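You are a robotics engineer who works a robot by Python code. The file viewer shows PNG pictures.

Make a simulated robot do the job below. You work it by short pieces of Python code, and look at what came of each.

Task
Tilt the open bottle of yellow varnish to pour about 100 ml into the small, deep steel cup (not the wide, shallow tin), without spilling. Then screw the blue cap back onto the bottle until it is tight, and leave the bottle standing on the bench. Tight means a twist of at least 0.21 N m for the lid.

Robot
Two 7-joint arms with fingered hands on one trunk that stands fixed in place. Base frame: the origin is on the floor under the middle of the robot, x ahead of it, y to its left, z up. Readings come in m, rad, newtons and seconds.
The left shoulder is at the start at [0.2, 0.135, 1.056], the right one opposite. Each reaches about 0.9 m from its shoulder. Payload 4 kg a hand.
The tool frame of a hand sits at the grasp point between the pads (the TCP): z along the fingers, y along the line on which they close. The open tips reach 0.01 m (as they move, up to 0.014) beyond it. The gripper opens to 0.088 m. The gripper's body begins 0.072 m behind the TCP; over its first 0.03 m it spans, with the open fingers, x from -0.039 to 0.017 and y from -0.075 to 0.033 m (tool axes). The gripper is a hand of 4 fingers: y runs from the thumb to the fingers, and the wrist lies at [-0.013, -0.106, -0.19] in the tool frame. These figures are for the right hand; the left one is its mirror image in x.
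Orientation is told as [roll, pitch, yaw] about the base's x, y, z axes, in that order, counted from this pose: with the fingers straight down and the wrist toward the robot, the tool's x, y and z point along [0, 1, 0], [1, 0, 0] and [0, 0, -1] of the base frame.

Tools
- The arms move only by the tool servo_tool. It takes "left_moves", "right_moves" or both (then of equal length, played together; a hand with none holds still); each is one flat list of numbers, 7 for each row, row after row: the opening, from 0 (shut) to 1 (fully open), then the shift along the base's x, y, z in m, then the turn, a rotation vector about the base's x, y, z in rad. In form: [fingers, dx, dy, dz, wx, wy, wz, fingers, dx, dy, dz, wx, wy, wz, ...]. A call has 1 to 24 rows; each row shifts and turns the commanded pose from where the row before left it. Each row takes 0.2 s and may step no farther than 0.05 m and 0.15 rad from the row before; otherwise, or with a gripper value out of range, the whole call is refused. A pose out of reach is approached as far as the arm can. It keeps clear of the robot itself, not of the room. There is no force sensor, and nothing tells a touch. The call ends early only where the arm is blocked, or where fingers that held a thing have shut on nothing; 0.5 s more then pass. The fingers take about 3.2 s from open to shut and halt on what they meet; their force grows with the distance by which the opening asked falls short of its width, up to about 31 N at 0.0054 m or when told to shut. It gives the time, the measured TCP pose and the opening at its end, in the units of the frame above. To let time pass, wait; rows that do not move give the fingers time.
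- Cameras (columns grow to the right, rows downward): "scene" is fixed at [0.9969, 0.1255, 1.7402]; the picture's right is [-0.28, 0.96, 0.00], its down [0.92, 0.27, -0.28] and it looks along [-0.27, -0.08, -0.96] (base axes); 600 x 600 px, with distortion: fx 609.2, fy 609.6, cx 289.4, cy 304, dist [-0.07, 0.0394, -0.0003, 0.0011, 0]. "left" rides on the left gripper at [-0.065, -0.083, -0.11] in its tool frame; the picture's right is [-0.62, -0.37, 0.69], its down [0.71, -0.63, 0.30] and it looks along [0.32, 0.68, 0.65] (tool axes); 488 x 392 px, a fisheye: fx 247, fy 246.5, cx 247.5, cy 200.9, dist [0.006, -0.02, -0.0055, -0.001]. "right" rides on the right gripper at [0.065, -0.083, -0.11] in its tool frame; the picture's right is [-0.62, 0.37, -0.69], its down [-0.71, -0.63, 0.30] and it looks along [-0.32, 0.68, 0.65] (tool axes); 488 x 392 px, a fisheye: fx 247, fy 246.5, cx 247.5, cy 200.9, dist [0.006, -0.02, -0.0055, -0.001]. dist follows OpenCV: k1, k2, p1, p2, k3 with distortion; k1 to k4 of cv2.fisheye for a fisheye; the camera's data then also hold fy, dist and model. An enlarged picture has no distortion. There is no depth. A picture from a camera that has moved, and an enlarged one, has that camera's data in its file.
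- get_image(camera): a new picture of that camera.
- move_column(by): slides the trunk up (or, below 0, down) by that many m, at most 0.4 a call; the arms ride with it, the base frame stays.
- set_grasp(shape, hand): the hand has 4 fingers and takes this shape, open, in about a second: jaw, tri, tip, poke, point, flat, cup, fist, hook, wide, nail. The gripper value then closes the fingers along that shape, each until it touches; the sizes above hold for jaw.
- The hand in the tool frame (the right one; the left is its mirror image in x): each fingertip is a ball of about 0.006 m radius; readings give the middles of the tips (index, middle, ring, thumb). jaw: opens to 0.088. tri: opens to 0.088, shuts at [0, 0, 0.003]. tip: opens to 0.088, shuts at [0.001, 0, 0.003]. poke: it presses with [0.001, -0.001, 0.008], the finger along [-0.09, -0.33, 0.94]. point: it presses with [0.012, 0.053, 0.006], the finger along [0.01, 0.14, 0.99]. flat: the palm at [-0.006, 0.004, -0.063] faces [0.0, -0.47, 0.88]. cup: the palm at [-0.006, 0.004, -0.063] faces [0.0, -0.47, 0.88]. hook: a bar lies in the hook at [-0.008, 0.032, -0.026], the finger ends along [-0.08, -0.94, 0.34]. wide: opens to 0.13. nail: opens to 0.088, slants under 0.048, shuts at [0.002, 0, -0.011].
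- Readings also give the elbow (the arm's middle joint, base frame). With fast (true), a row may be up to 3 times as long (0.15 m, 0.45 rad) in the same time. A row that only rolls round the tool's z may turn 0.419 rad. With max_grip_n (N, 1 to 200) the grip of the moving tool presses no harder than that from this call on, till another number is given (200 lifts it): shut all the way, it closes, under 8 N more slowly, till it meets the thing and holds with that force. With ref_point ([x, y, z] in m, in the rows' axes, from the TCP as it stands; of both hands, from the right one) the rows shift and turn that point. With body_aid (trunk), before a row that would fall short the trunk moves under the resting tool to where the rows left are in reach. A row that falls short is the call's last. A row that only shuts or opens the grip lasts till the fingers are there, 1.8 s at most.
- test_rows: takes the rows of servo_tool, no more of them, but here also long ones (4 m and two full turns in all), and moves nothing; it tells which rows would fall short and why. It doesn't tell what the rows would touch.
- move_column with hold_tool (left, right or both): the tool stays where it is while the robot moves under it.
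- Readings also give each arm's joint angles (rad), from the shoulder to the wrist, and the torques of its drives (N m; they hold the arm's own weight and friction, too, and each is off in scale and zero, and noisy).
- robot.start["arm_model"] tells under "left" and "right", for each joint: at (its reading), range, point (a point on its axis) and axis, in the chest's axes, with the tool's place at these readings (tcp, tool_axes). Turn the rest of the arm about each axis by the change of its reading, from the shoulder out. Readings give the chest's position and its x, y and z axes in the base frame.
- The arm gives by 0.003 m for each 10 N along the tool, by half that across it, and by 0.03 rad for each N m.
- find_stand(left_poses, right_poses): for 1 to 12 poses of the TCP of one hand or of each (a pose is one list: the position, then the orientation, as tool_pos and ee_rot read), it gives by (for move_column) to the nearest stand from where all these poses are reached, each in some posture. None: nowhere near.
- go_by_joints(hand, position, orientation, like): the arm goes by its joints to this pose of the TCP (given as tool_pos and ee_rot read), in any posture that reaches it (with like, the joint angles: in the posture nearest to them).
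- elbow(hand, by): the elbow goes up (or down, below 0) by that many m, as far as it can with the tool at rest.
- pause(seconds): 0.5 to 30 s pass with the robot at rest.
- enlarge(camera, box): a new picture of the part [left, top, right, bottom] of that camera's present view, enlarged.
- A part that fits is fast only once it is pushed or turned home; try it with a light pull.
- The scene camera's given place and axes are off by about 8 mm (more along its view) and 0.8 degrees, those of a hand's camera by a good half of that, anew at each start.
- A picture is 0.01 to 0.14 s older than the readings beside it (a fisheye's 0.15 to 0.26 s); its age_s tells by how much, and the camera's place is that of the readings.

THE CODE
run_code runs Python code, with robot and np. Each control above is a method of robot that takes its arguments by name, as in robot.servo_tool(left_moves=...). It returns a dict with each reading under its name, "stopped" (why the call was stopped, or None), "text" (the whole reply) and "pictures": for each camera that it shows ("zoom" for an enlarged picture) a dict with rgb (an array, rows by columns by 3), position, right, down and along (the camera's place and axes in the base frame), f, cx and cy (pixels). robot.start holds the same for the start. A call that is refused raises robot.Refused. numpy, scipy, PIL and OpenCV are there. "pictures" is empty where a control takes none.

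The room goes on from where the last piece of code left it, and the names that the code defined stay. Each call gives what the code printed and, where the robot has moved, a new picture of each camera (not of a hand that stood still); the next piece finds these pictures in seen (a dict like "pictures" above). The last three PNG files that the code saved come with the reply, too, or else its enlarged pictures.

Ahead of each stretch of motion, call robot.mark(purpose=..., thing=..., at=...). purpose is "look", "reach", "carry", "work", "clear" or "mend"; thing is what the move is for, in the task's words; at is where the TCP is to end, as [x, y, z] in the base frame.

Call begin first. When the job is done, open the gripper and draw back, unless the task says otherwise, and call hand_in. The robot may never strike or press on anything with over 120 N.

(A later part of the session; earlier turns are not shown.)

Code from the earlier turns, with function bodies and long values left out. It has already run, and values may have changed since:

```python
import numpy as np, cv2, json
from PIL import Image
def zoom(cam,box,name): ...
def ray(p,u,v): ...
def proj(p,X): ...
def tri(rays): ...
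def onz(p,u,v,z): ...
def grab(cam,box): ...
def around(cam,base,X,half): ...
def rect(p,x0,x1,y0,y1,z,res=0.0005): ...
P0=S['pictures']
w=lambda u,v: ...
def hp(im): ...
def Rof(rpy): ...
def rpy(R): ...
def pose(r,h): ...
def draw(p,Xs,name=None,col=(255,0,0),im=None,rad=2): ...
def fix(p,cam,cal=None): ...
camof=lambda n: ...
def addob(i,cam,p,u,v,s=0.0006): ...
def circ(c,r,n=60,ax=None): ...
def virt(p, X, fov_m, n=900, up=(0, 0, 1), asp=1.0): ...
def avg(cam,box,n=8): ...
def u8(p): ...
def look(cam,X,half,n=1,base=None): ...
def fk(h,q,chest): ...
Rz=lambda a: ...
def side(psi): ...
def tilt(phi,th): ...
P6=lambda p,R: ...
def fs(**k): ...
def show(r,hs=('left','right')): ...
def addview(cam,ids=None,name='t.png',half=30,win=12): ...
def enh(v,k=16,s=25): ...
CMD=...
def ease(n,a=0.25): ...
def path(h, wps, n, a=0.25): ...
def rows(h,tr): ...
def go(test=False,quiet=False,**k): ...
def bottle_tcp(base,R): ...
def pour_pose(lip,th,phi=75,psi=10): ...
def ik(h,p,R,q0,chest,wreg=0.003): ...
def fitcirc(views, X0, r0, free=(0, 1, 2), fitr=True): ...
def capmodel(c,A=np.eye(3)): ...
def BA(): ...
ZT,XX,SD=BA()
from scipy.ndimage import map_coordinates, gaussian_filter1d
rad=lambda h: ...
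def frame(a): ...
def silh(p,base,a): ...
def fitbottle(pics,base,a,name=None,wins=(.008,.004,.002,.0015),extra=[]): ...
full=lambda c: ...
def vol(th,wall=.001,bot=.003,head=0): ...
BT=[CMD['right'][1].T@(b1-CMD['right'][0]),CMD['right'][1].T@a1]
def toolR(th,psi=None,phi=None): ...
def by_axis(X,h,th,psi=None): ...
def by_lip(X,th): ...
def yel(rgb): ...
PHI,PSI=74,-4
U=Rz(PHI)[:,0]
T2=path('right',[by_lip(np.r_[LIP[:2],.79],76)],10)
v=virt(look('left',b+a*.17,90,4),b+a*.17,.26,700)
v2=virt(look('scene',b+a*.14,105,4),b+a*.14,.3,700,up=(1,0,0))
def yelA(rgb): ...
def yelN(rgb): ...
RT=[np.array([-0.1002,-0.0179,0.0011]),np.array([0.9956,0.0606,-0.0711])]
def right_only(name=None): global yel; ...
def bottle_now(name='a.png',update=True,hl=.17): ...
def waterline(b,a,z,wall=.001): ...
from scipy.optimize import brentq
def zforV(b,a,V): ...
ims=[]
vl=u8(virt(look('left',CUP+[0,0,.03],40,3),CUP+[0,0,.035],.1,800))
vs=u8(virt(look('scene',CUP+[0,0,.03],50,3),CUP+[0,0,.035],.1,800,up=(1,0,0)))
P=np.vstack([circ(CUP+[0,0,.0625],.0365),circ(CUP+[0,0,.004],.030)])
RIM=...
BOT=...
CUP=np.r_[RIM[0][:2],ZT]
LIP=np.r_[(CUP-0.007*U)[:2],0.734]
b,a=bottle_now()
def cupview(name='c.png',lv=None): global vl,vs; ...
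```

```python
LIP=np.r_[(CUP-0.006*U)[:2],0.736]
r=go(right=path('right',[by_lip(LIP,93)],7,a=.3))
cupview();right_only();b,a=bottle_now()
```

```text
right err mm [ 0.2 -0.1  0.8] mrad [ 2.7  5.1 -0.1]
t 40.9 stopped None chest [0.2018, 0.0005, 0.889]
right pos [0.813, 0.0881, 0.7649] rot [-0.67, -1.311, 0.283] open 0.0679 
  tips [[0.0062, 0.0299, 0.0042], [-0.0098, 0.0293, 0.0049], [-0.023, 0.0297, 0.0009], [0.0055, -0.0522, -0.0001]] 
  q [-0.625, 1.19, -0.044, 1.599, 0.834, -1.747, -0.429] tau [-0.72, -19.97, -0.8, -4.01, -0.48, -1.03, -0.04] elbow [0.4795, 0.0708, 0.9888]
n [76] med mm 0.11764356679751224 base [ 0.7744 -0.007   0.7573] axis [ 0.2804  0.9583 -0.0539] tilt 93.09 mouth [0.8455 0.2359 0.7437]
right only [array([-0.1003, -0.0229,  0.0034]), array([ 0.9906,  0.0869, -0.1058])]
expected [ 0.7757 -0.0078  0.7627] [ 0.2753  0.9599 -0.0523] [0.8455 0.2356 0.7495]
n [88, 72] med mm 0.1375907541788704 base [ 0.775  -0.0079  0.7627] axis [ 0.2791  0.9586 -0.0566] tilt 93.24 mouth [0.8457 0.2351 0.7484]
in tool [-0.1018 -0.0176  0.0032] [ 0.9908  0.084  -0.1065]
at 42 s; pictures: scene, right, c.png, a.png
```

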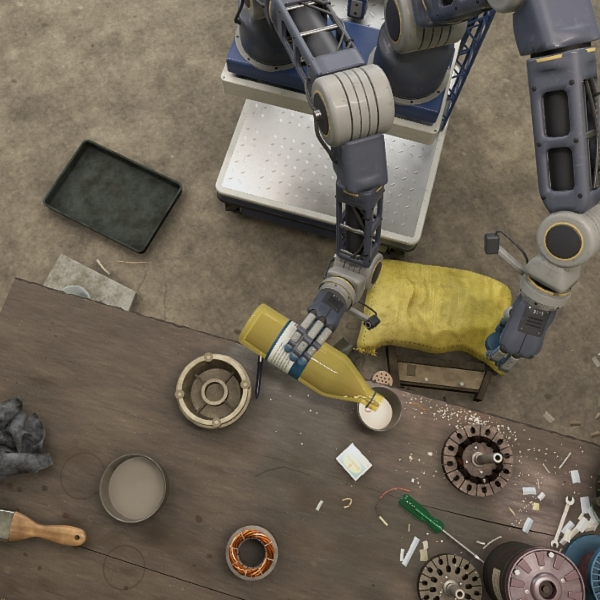

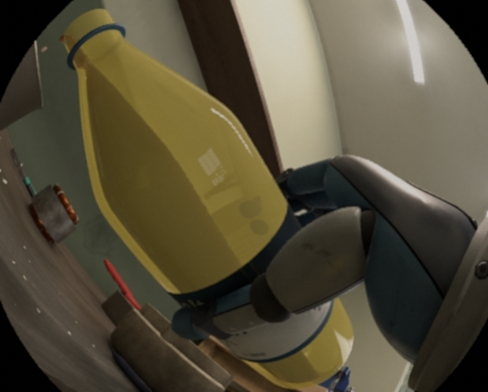

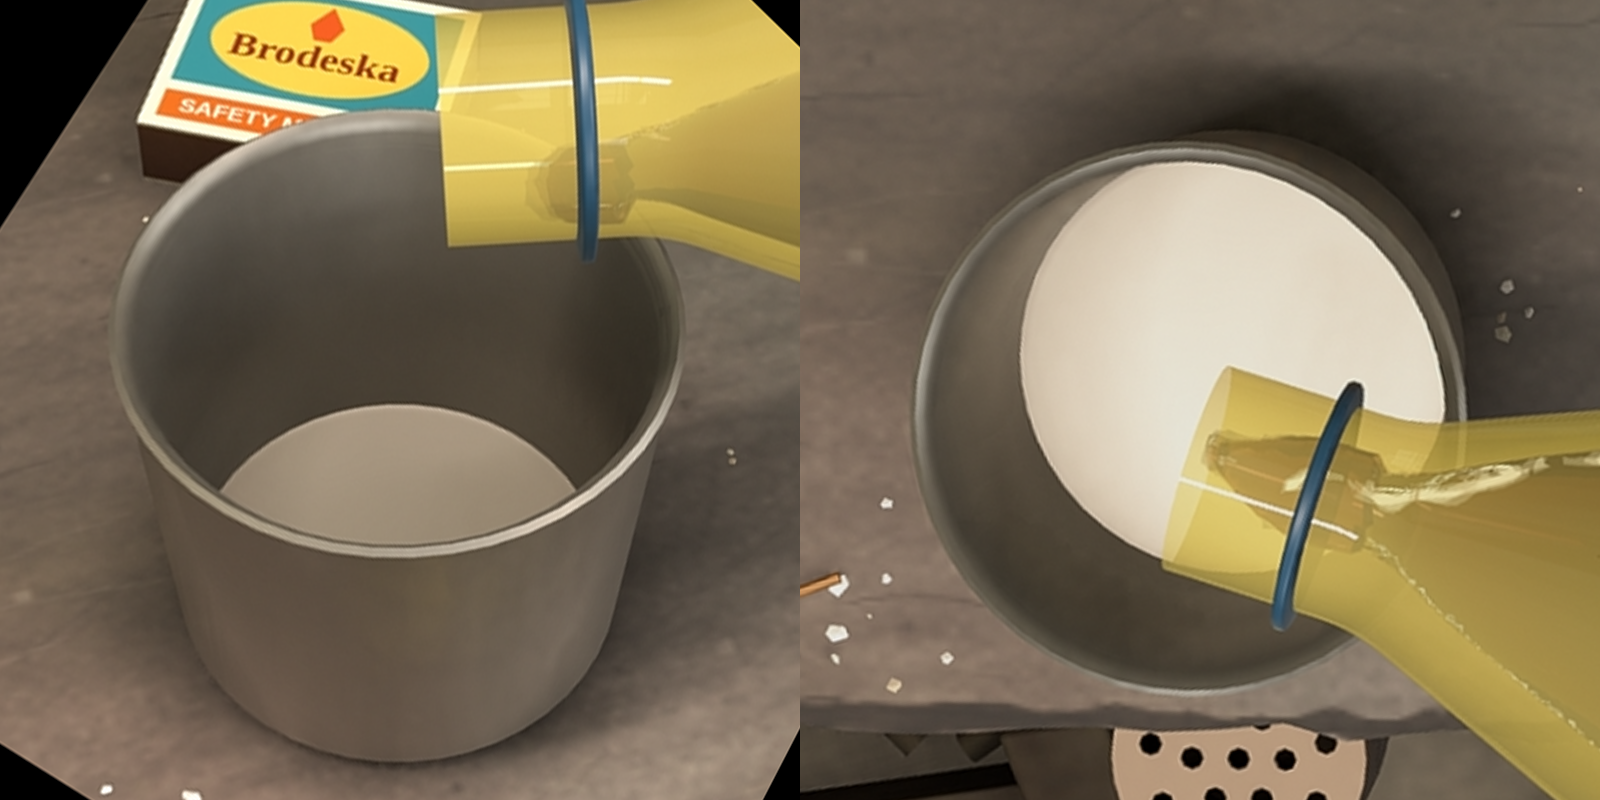

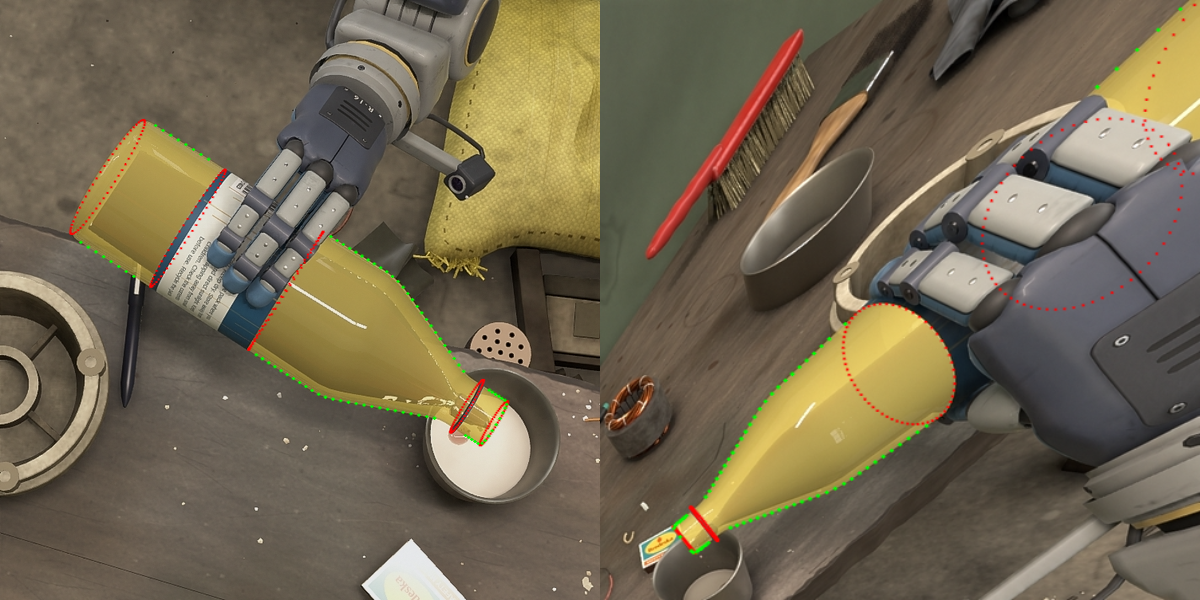

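```python
BL=robot.get_image(camera='left')['pictures']['left'];BS=P0['scene']
def cupview(name='c.png',lv=None):
    global vl,vs
    pl_=look('left',CUP+[0,0,.04],42,1,BL);ps_=look('scene',CUP+[0,0,.03],50,1,BS)
    vl=u8(virt(pl_,CUP+[0,0,.045],.11,800));vs=u8(virt(ps_,CUP+[0,0,.045],.11,800,up=(1,0,0)))
    Image.fromarray(np.hstack([x['rgb'] if lv is None else draw(x,lv,rad=1) for x in (vl,vs)])).save(name)
cupview()
```

```text
at 47 s; pictures: c.png
```

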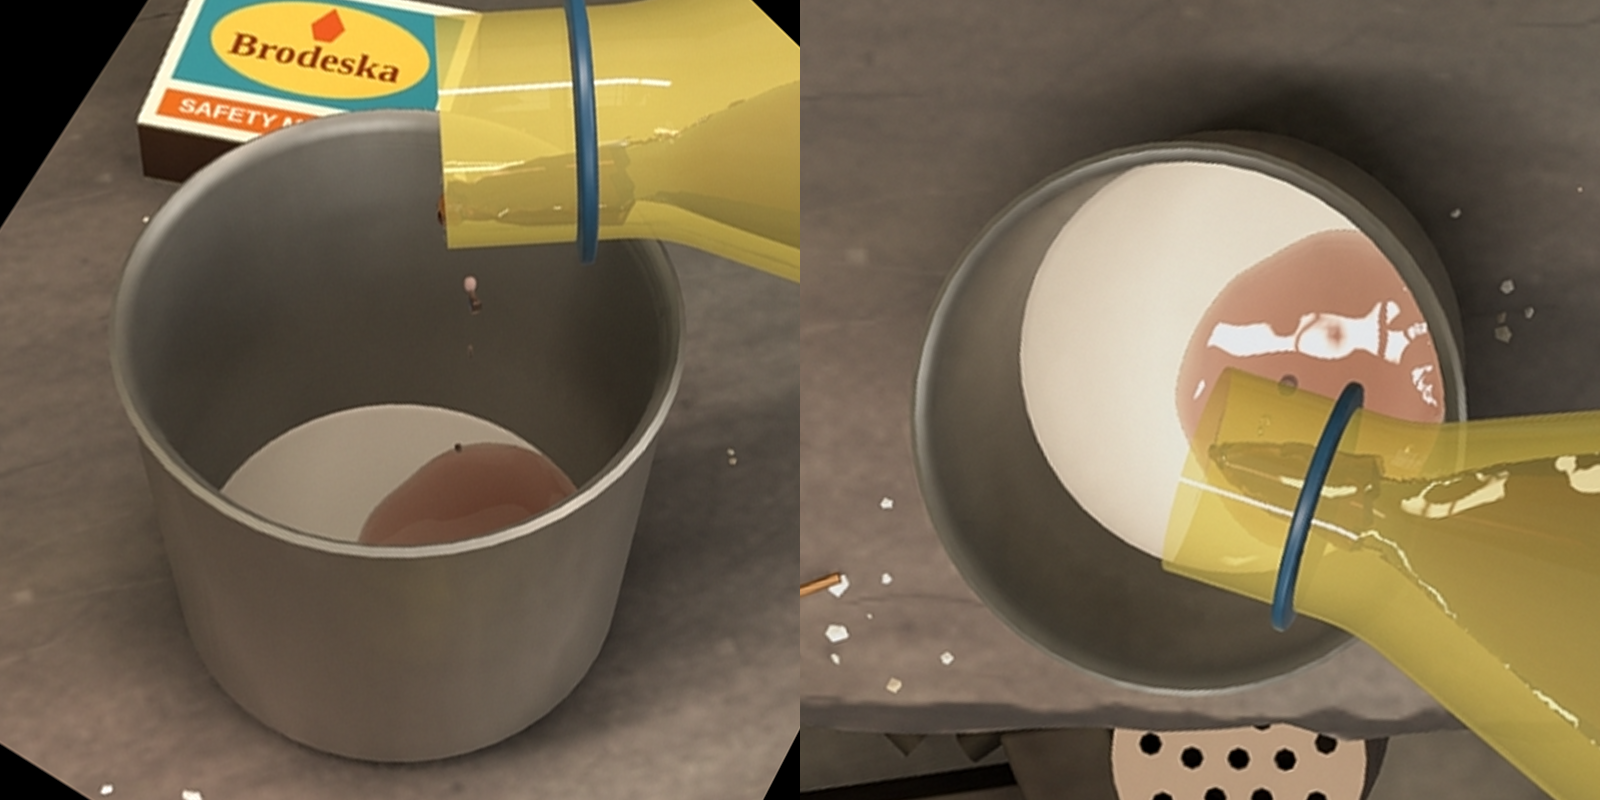

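```python
def vol2(th,wall=.0015,head=.002):
    h=np.arange(.003,.2535,.0002);rr=rad(h)-wall;th=np.radians(th);zs=h*np.cos(th)-rr*np.sin(th);k=np.where(h>.2,zs,-9).argmax()
    x=np.clip((zs[k]+head-h*np.cos(th))/np.sin(th)/rr,-1,1);return (rr**2*(np.arccos(-x)+x*np.sqrt(1-x*x)))[:k].sum()*.0002*1e6
print([(th,round(vol2(th)),round(vol2(th,head=0))) for th in (92,93.2,94,95,96,97,98,99,100,102)])
LIP=np.r_[(CUP+0.001*U)[:2],0.731]
r=go(right=path('right',[by_lip(LIP,96)],6,a=.3))
rc=lambda h:.0309+(.0350-.0309)*h/.0594
def cupV(h): return np.pi*h*(rc(0)**2+rc(0)*rc(h)+rc(h)**2)/3*1e6
def lvl(V): h=brentq(lambda h:cupV(h)-V,0,.07);return circ(np.r_[CUP[:2],.6535+h],rc(h))
cupview('a.png')
robot.pause(seconds=2);cupview('b.png',np.vstack([lvl(V) for V in (25,50,75,100)]))
```

```text
[(92, 193, 166), (93.2, 158, 133), (94, 137, 113), (95, 112, 89), (96, 89, 69), (97, 70, 53), (98, 56, 41), (99, 45, 33), (100, 36, 26), (102, 24, 16)]
right err mm [-0.7 -0.9 -0.2] mrad [-1.6  1.1  1.7]
t 52.1 stopped None chest [0.2018, 0.0006, 0.889]
right pos [0.8149, 0.096, 0.7671] rot [-0.832, -1.284, 0.445] open 0.0679 
  tips [[0.0062, 0.0299, 0.0042], [-0.0098, 0.0293, 0.0049], [-0.023, 0.0297, 0.0009], [0.0055, -0.0522, -0.0001]] 
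  q [-0.642, 1.189, -0.059, 1.583, 0.82, -1.726, -0.483] tau [-0.53, -19.46, -0.72, -4.44, -0.28, -1.01, 0.04] elbow [0.4802, 0.0724, 0.9902]
at 55 s; pictures: scene, right, a.png, b.png
```

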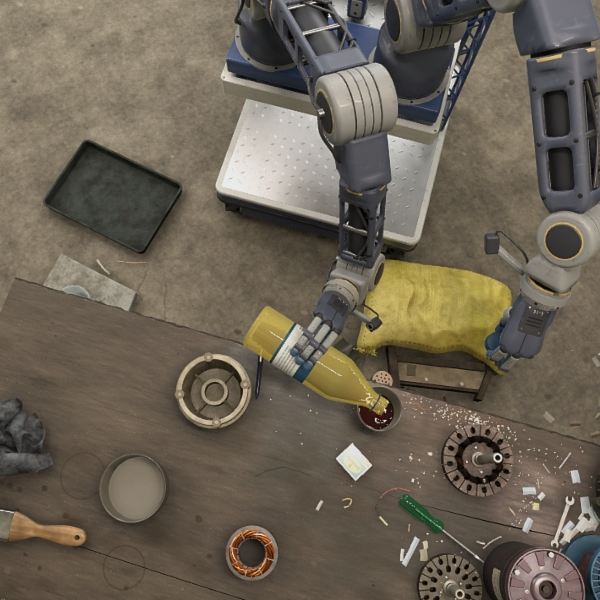

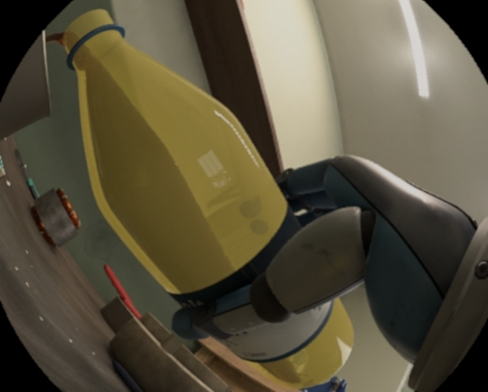

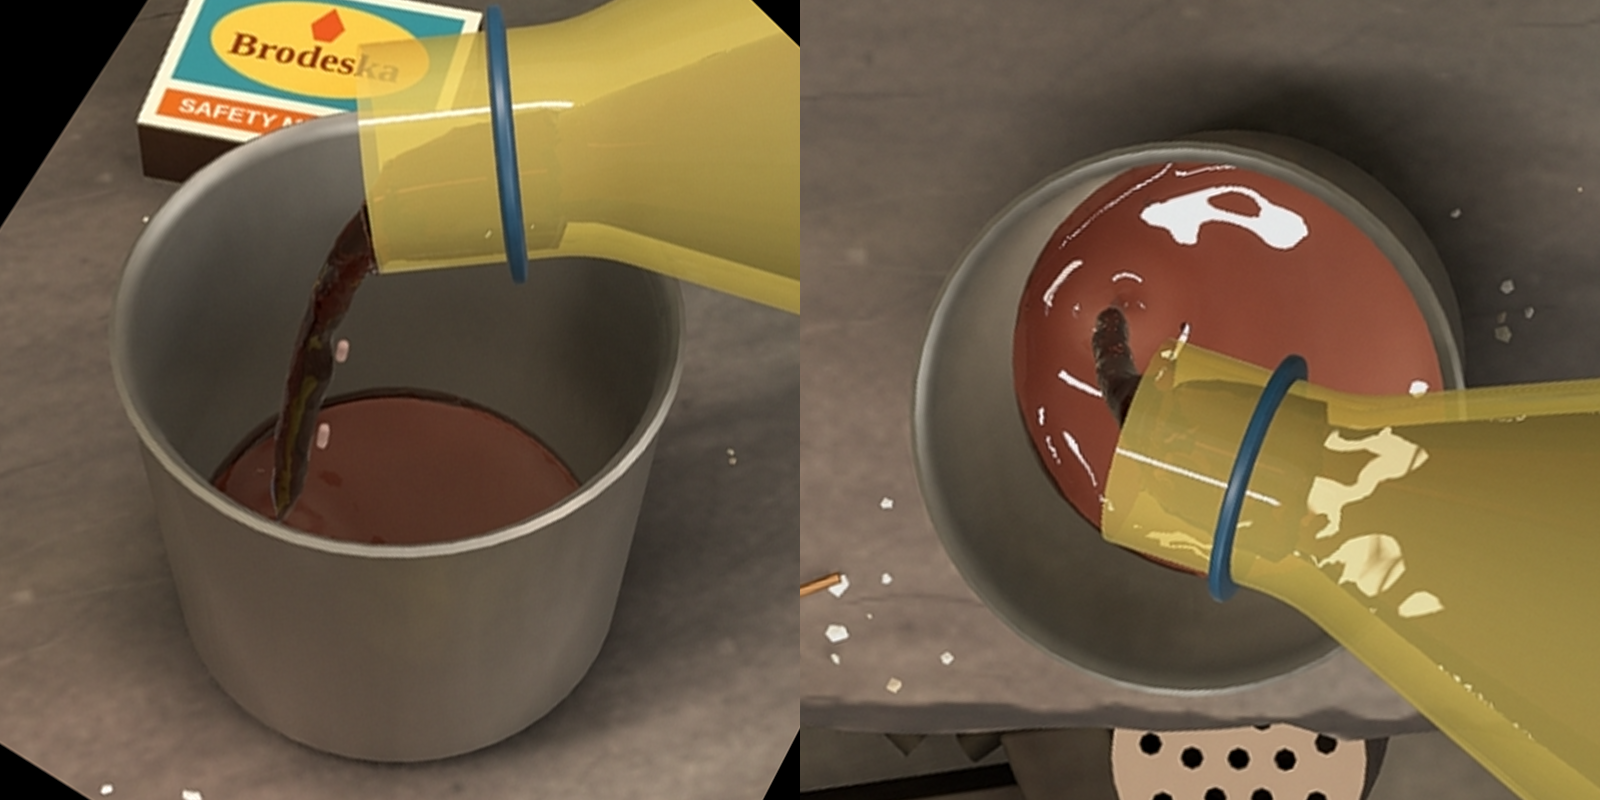

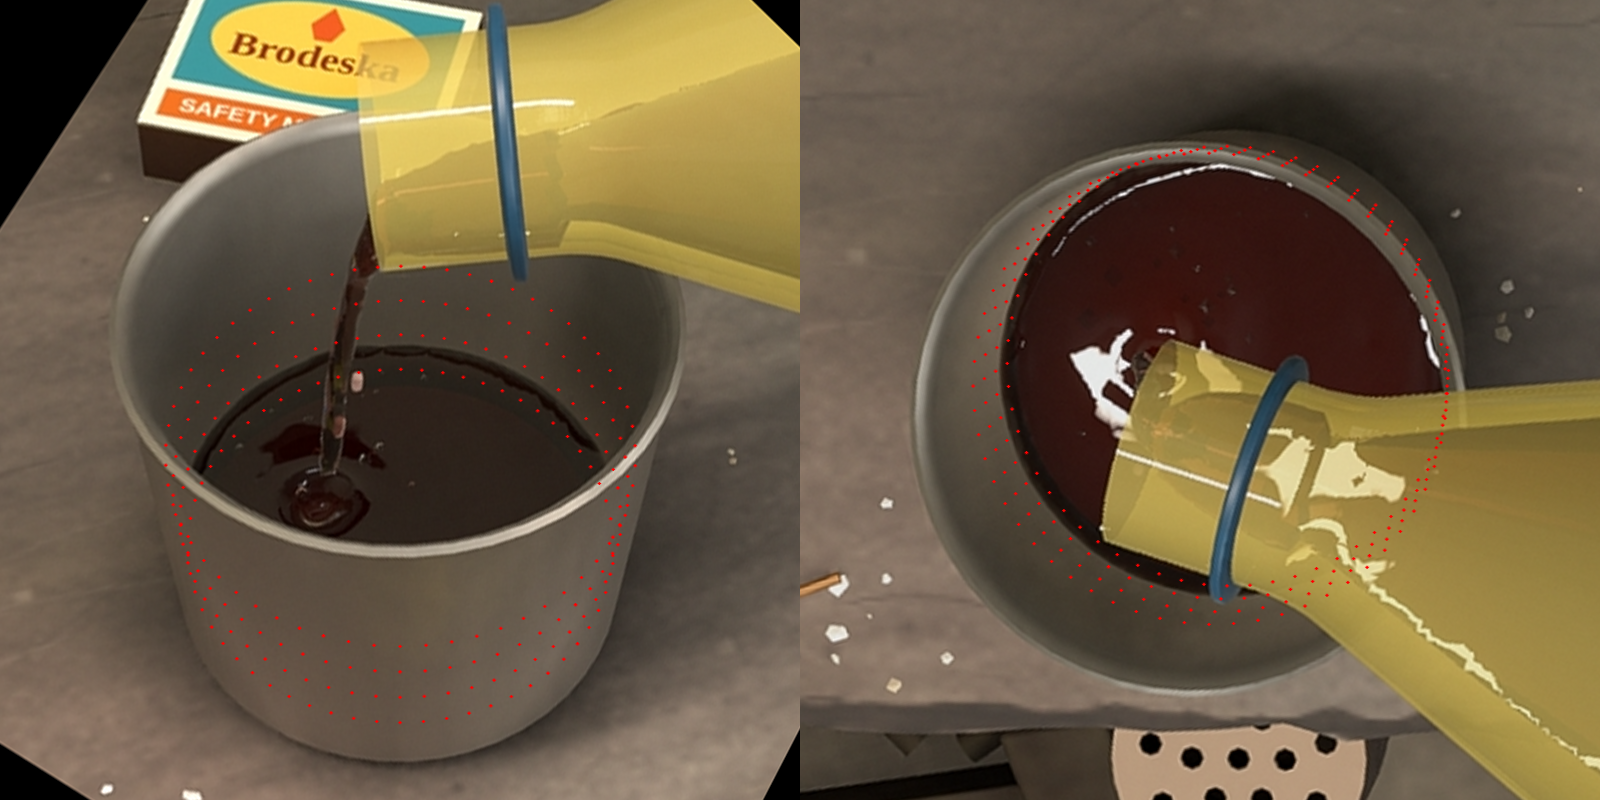

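```python
az=np.arctan2(*(CUP-BL['position'])[1::-1]);HH=np.arange(.004,.045,.0002);AN=az+np.radians(np.r_[np.linspace(-50,-15,12),np.linspace(30,55,9)])
WP=np.array([[CUP[0]+rc(h)*np.cos(an),CUP[1]+rc(h)*np.sin(an),.6535+h] for h in HH for an in AN])
def level():
    p=look('left',CUP+[0,0,.04],42,1,BL);uv=proj(p,WP);g=map_coordinates(p['rgb'][...,1],[uv[:,1],uv[:,0]],order=1).reshape(len(HH),-1)
    d=np.median(gaussian_filter1d(g,2,axis=0,order=1,mode='nearest'),1);h=HH[d.argmax()];return cupV(h),h,d.max()
print(level());cupview('b.png',np.vstack([lvl(V) for V in (50,75,100)]))
```

```text
(np.float64(63.36759166856179), np.float64(0.02019999999999997), np.float32(3.7504327))
at 59 s; pictures: b.png
```

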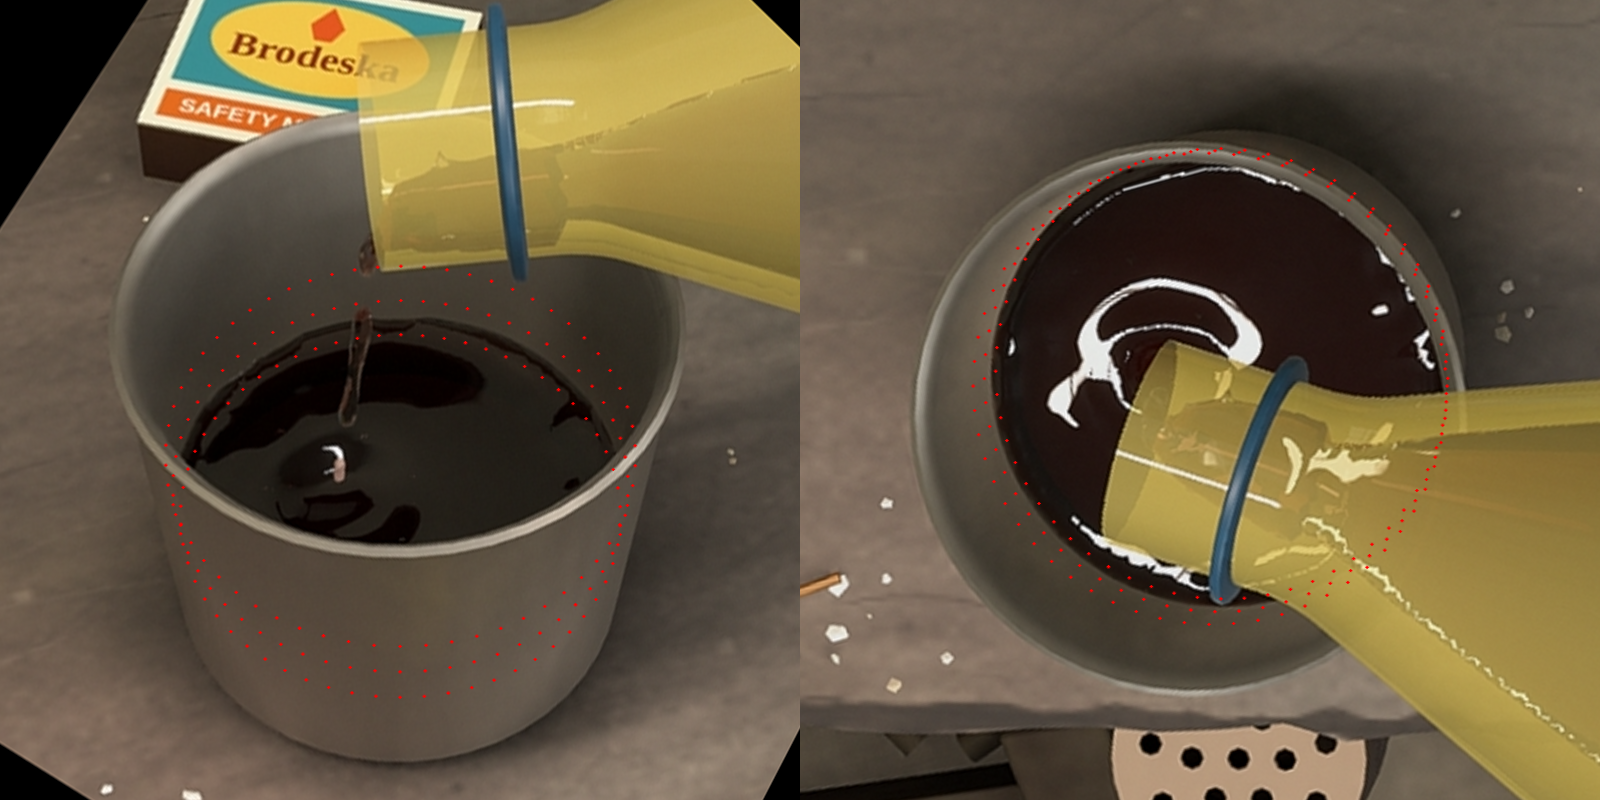

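```python
print(level())
r=go(right=path('right',[by_lip(LIP,98.4)],4,a=.3),quiet=True)
hist=[]
for i in range(40):
    V=level()[0];hist.append(round(V,1))
    dv=(V-hist[-3])/2 if len(hist)>2 else 0
    if V+max(dv,0)*1.5>=102: break
    robot.pause(seconds=0.5)
r=go(right=path('right',[by_lip(LIP+[0,0,.003],90),by_lip(LIP+[0,0,.022],84)],6,a=.25))
print(hist,level());cupview('b.png',np.vstack([lvl(V) for V in (90,100,110)]))
```

```text
(np.float64(73.26004369744761), np.float64(0.023199999999999967), np.float32(4.55006))
right err mm [-0.  -0.6  1.9] mrad [ 1.4 -3.1  0.2]
right err mm [-0.5  0.3  1.2] mrad [-2.2 -0.4  2.3]
t 68.6 stopped None chest [0.2018, 0.0006, 0.889]
right pos [0.8139, 0.093, 0.759] rot [-0.01, -1.358, -0.354] open 0.0679 
  tips [[0.0062, 0.0299, 0.0042], [-0.0098, 0.0293, 0.0049], [-0.023, 0.0297, 0.0009], [0.0055, -0.0522, -0.0001]] 
  q [-0.607, 1.22, 0.003, 1.539, 0.869, -1.773, -0.323] tau [-0.6, -19.8, -0.33, -3.8, -0.48, -0.79, -0.05] elbow [0.4869, 0.065, 0.9779]
[np.float64(76.6), np.float64(85.3), np.float64(90.0), np.float64(94.1), np.float64(98.9)] (np.float64(106.46370866435241), np.float64(0.032999999999999946), np.float32(2.8909347))
at 69 s; pictures: scene, right, b.png
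```

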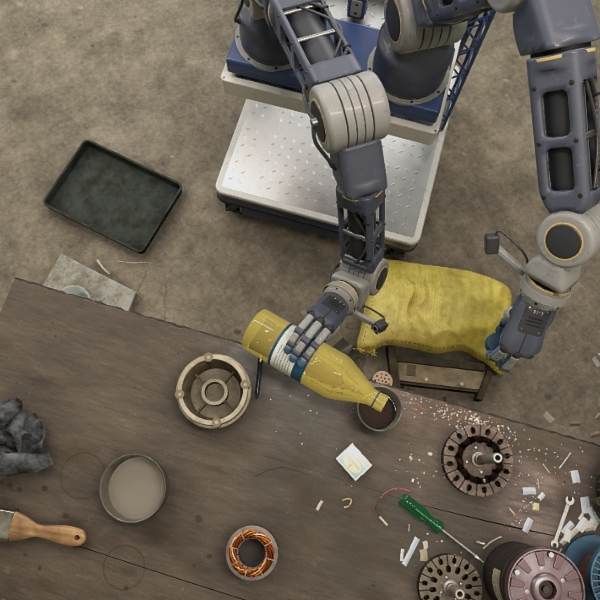

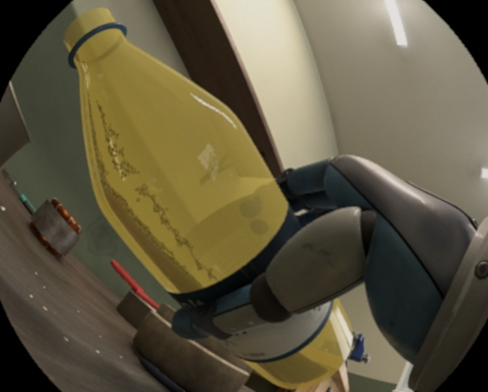

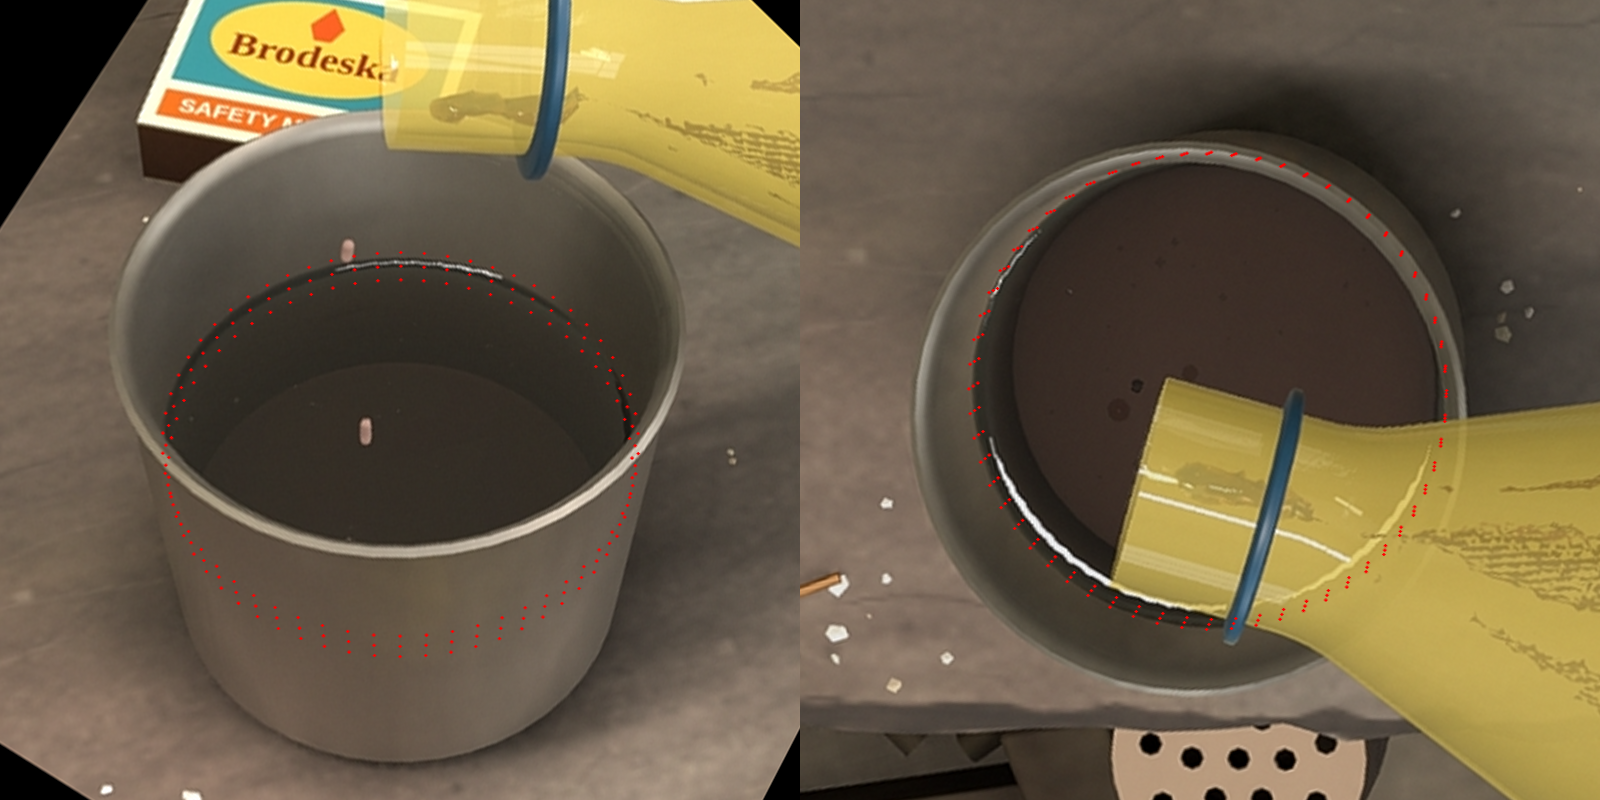

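```python
print(level());cupview('b.png');right_only();b,a=bottle_now()
SET=np.array([.846,.122,ZT])
T3=path('right',[by_lip(np.r_[LIP[:2]-.004*U[:2],.846],55),by_axis([.826,.118,.778],.103,22,18),by_axis(SET+[0,0,.012],0,0,45)],20)
for p,R,_ in T3[::2]:
    bb=p+R@BT[0];aa=R@BT[1];print(bb.round(3),'low',round(bb[2]-.038*np.sqrt(max(0,1-aa[2]**2)),3),'thumb',(p+R@[.005,-.052,0]).round(3))
go(test=True,right=T3);
```

```text
(np.float64(106.46370866435241), np.float64(0.032999999999999946), np.float32(2.815203))
n [80] med mm 0.14193379199984277 base [ 0.7769 -0.0004  0.7354] axis [0.2757 0.9549 0.11  ] tilt 83.69 mouth [0.8468 0.2417 0.7632]
right only [array([-0.1003, -0.0222,  0.0032]), array([ 0.9903,  0.0897, -0.1059])]
expected [ 0.7774 -0.0021  0.7399] [0.2741 0.956  0.1045] [0.8469 0.2403 0.7664]
n [89, 72] med mm 0.1436496488846566 base [ 0.7787 -0.0021  0.7404] axis [0.2675 0.9579 0.1043] tilt 84.01 mouth [0.8465 0.2407 0.7669]
in tool [-0.1014 -0.0168  0.0043] [ 0.9902  0.0823 -0.1132]
[ 0.779 -0.002  0.74 ] low 0.702 thumb [0.806 0.102 0.708]
[0.779 0.004 0.735] low 0.698 thumb [0.808 0.11  0.713]
[0.782 0.016 0.725] low 0.69 thumb [0.811 0.124 0.724]
[0.788 0.033 0.71 ] low 0.679 thumb [0.815 0.138 0.735]
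[0.798 0.048 0.698] low 0.672 thumb [0.815 0.148 0.745]
[0.809 0.066 0.688] low 0.669 thumb [0.817 0.155 0.755]
[0.819 0.085 0.681] low 0.668 thumb [0.819 0.16  0.764]
[0.832 0.1   0.673] low 0.666 thumb [0.818 0.16  0.767]
[0.841 0.114 0.666] low 0.663 thumb [0.819 0.159 0.766]
[0.845 0.121 0.663] low 0.662 thumb [0.82  0.158 0.765]
right max step 0.0053162219042078625 0.12008598333171293
every row is in reach
right fingertips at the last pose, as now bent (base frame): [[0.88, 0.104, 0.772], [0.88, 0.103, 0.757], [0.877, 0.097, 0.744], [0.82, 0.158, 0.765]]
at 70 s; pictures: scene, b.png, a.png
```

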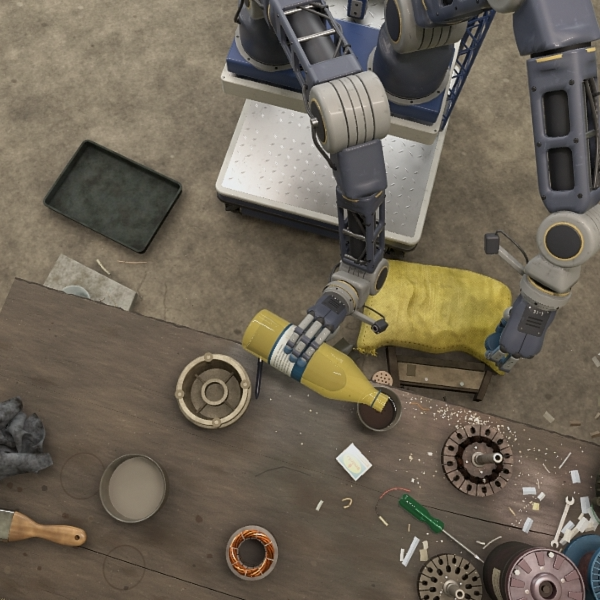

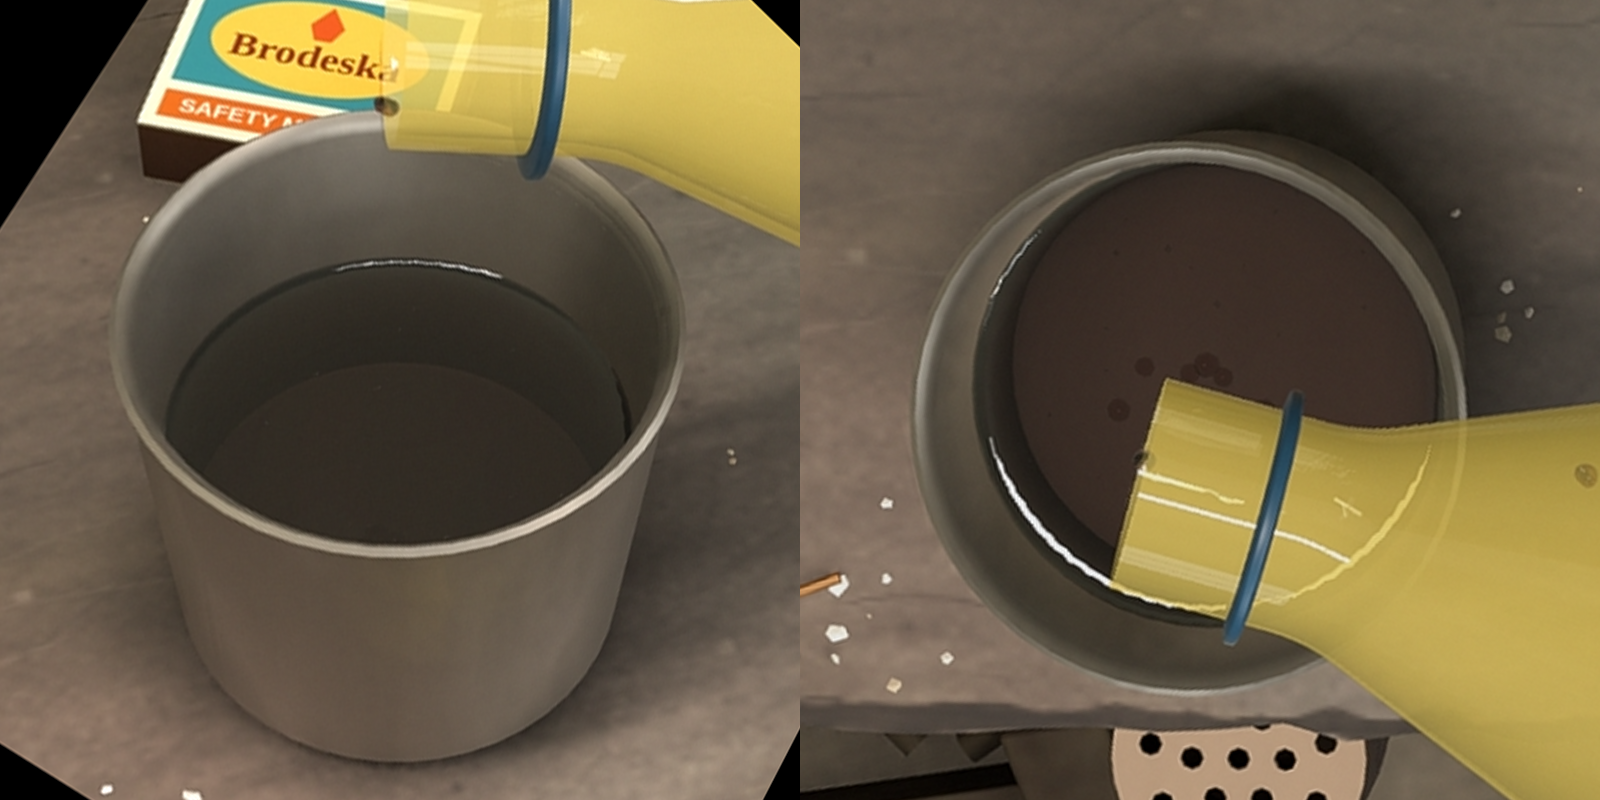

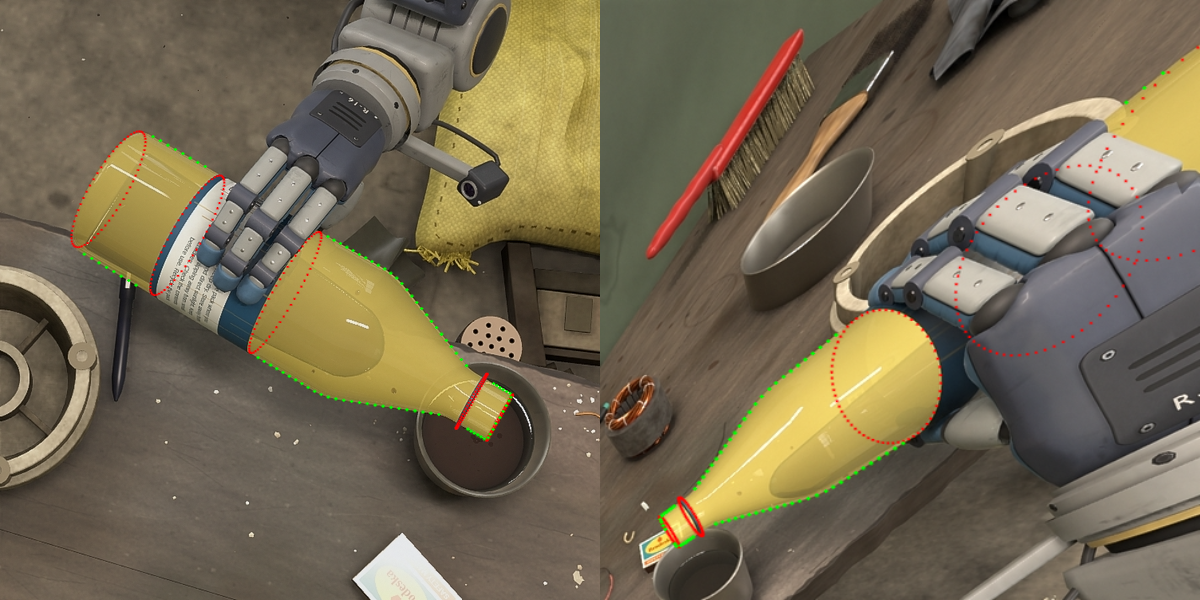

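```python
T3=path('right',[by_lip(np.r_[LIP[:2]-.004*U[:2],.858],55),by_axis([.826,.118,.792],.103,22,18),by_axis(SET+[0,0,.012],0,0,45)],20)
robot.mark(purpose='carry',thing='bottle of yellow varnish',at=[float(a) for a in by_axis(SET,0,0,45)[0]])
r=go(right=T3)
right_only();b,a=bottle_now(hl=.1)
```

```text
right err mm [ 0.6  0.4 -0.2] mrad [-1.8 -0.5 -2.4]
t 74.4 stopped None chest [0.2019, 0.0004, 0.8889]
right pos [0.8577, 0.1216, 0.7641] rot [1.456, -0.084, -0.783] open 0.0679 
  tips [[0.0062, 0.0299, 0.0042], [-0.0098, 0.0293, 0.0049], [-0.023, 0.0297, 0.0009], [0.0055, -0.0522, -0.0001]] 
  q [-0.143, 1.072, 0.375, 1.71, 0.211, -1.213, 1.031] tau [-0.51, -19.28, 3.75, -4.38, -0.56, -1.0, 0.04] elbow [0.5303, -0.075, 1.0343]
n [82] med mm 0.09766113790543672 base [0.8425 0.1248 0.6643] axis [0.0094 0.0083 0.9999] tilt 0.83 mouth [0.8449 0.127  0.9177]
right only [array([-0.0989, -0.0211,  0.0036]), array([ 0.9914,  0.0831, -0.1007])]
expected [0.846  0.122  0.6621] [0. 0. 1.] [0.846  0.122  0.9156]
n [60, 74] med mm 0.2838381757788544 base [0.8413 0.1271 0.6645] axis [ 0.0268 -0.0007  0.9996] tilt 1.54 mouth [0.8481 0.1269 0.9179]
in tool [-0.0984 -0.0235  0.0043] [ 0.9903  0.1017 -0.0947]
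at 74 s; pictures: scene, right, a.png
```

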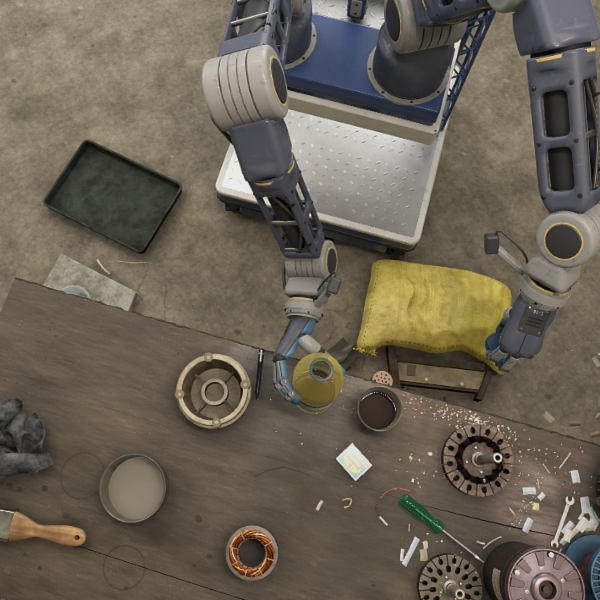

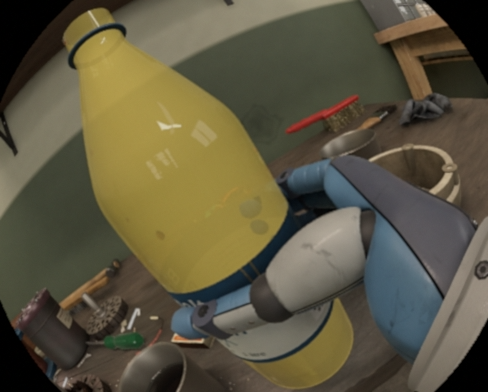

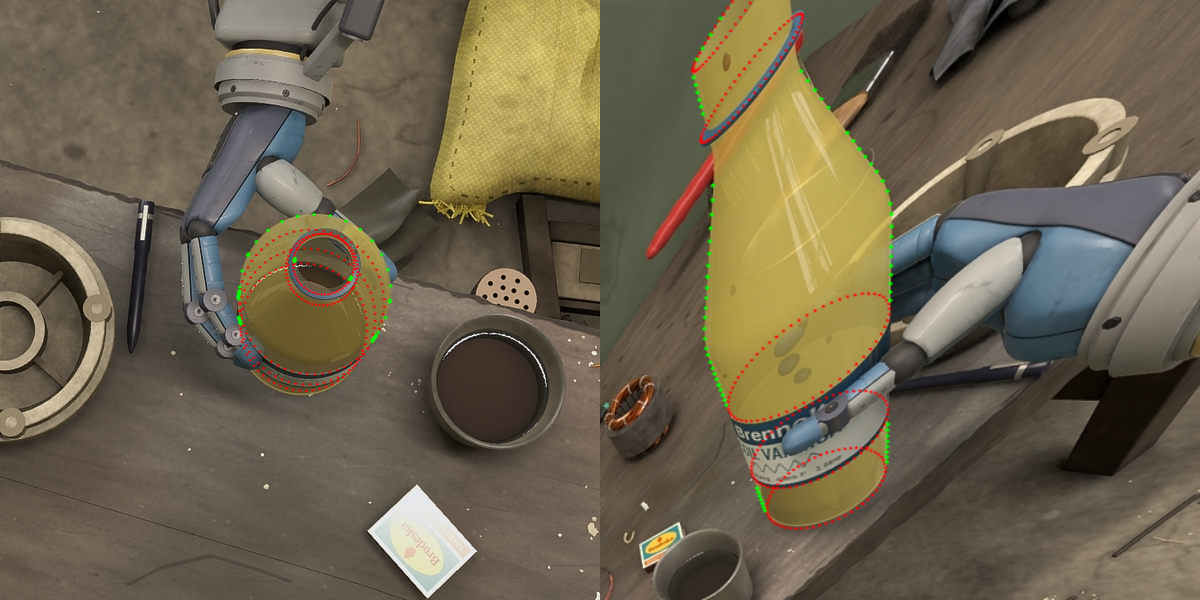

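```python
M=np.array([.846,.127,.908])
NV=[u8(virt(look(c,M,hf,2),M,.06,600,up=(1,0,0) if c=='scene' else (0,0,1))) for c,hf in (('scene',35),('left',36),('right',55))]
Image.fromarray(np.hstack([v['rgb'] for v in NV])).save('a.png')
M2=np.array([.845,.125,.71])
BV=[u8(virt(look(c,M2,hf,2),M2,fv,800,up=(1,0,0) if c=='scene' else (0,0,1))) for c,hf,fv in (('scene',50,.13),('left',50,.17))]
Image.fromarray(np.hstack([v['rgb'] for v in BV])).save('b.png')
```

```text
at 74 s; pictures: a.png, b.png
```

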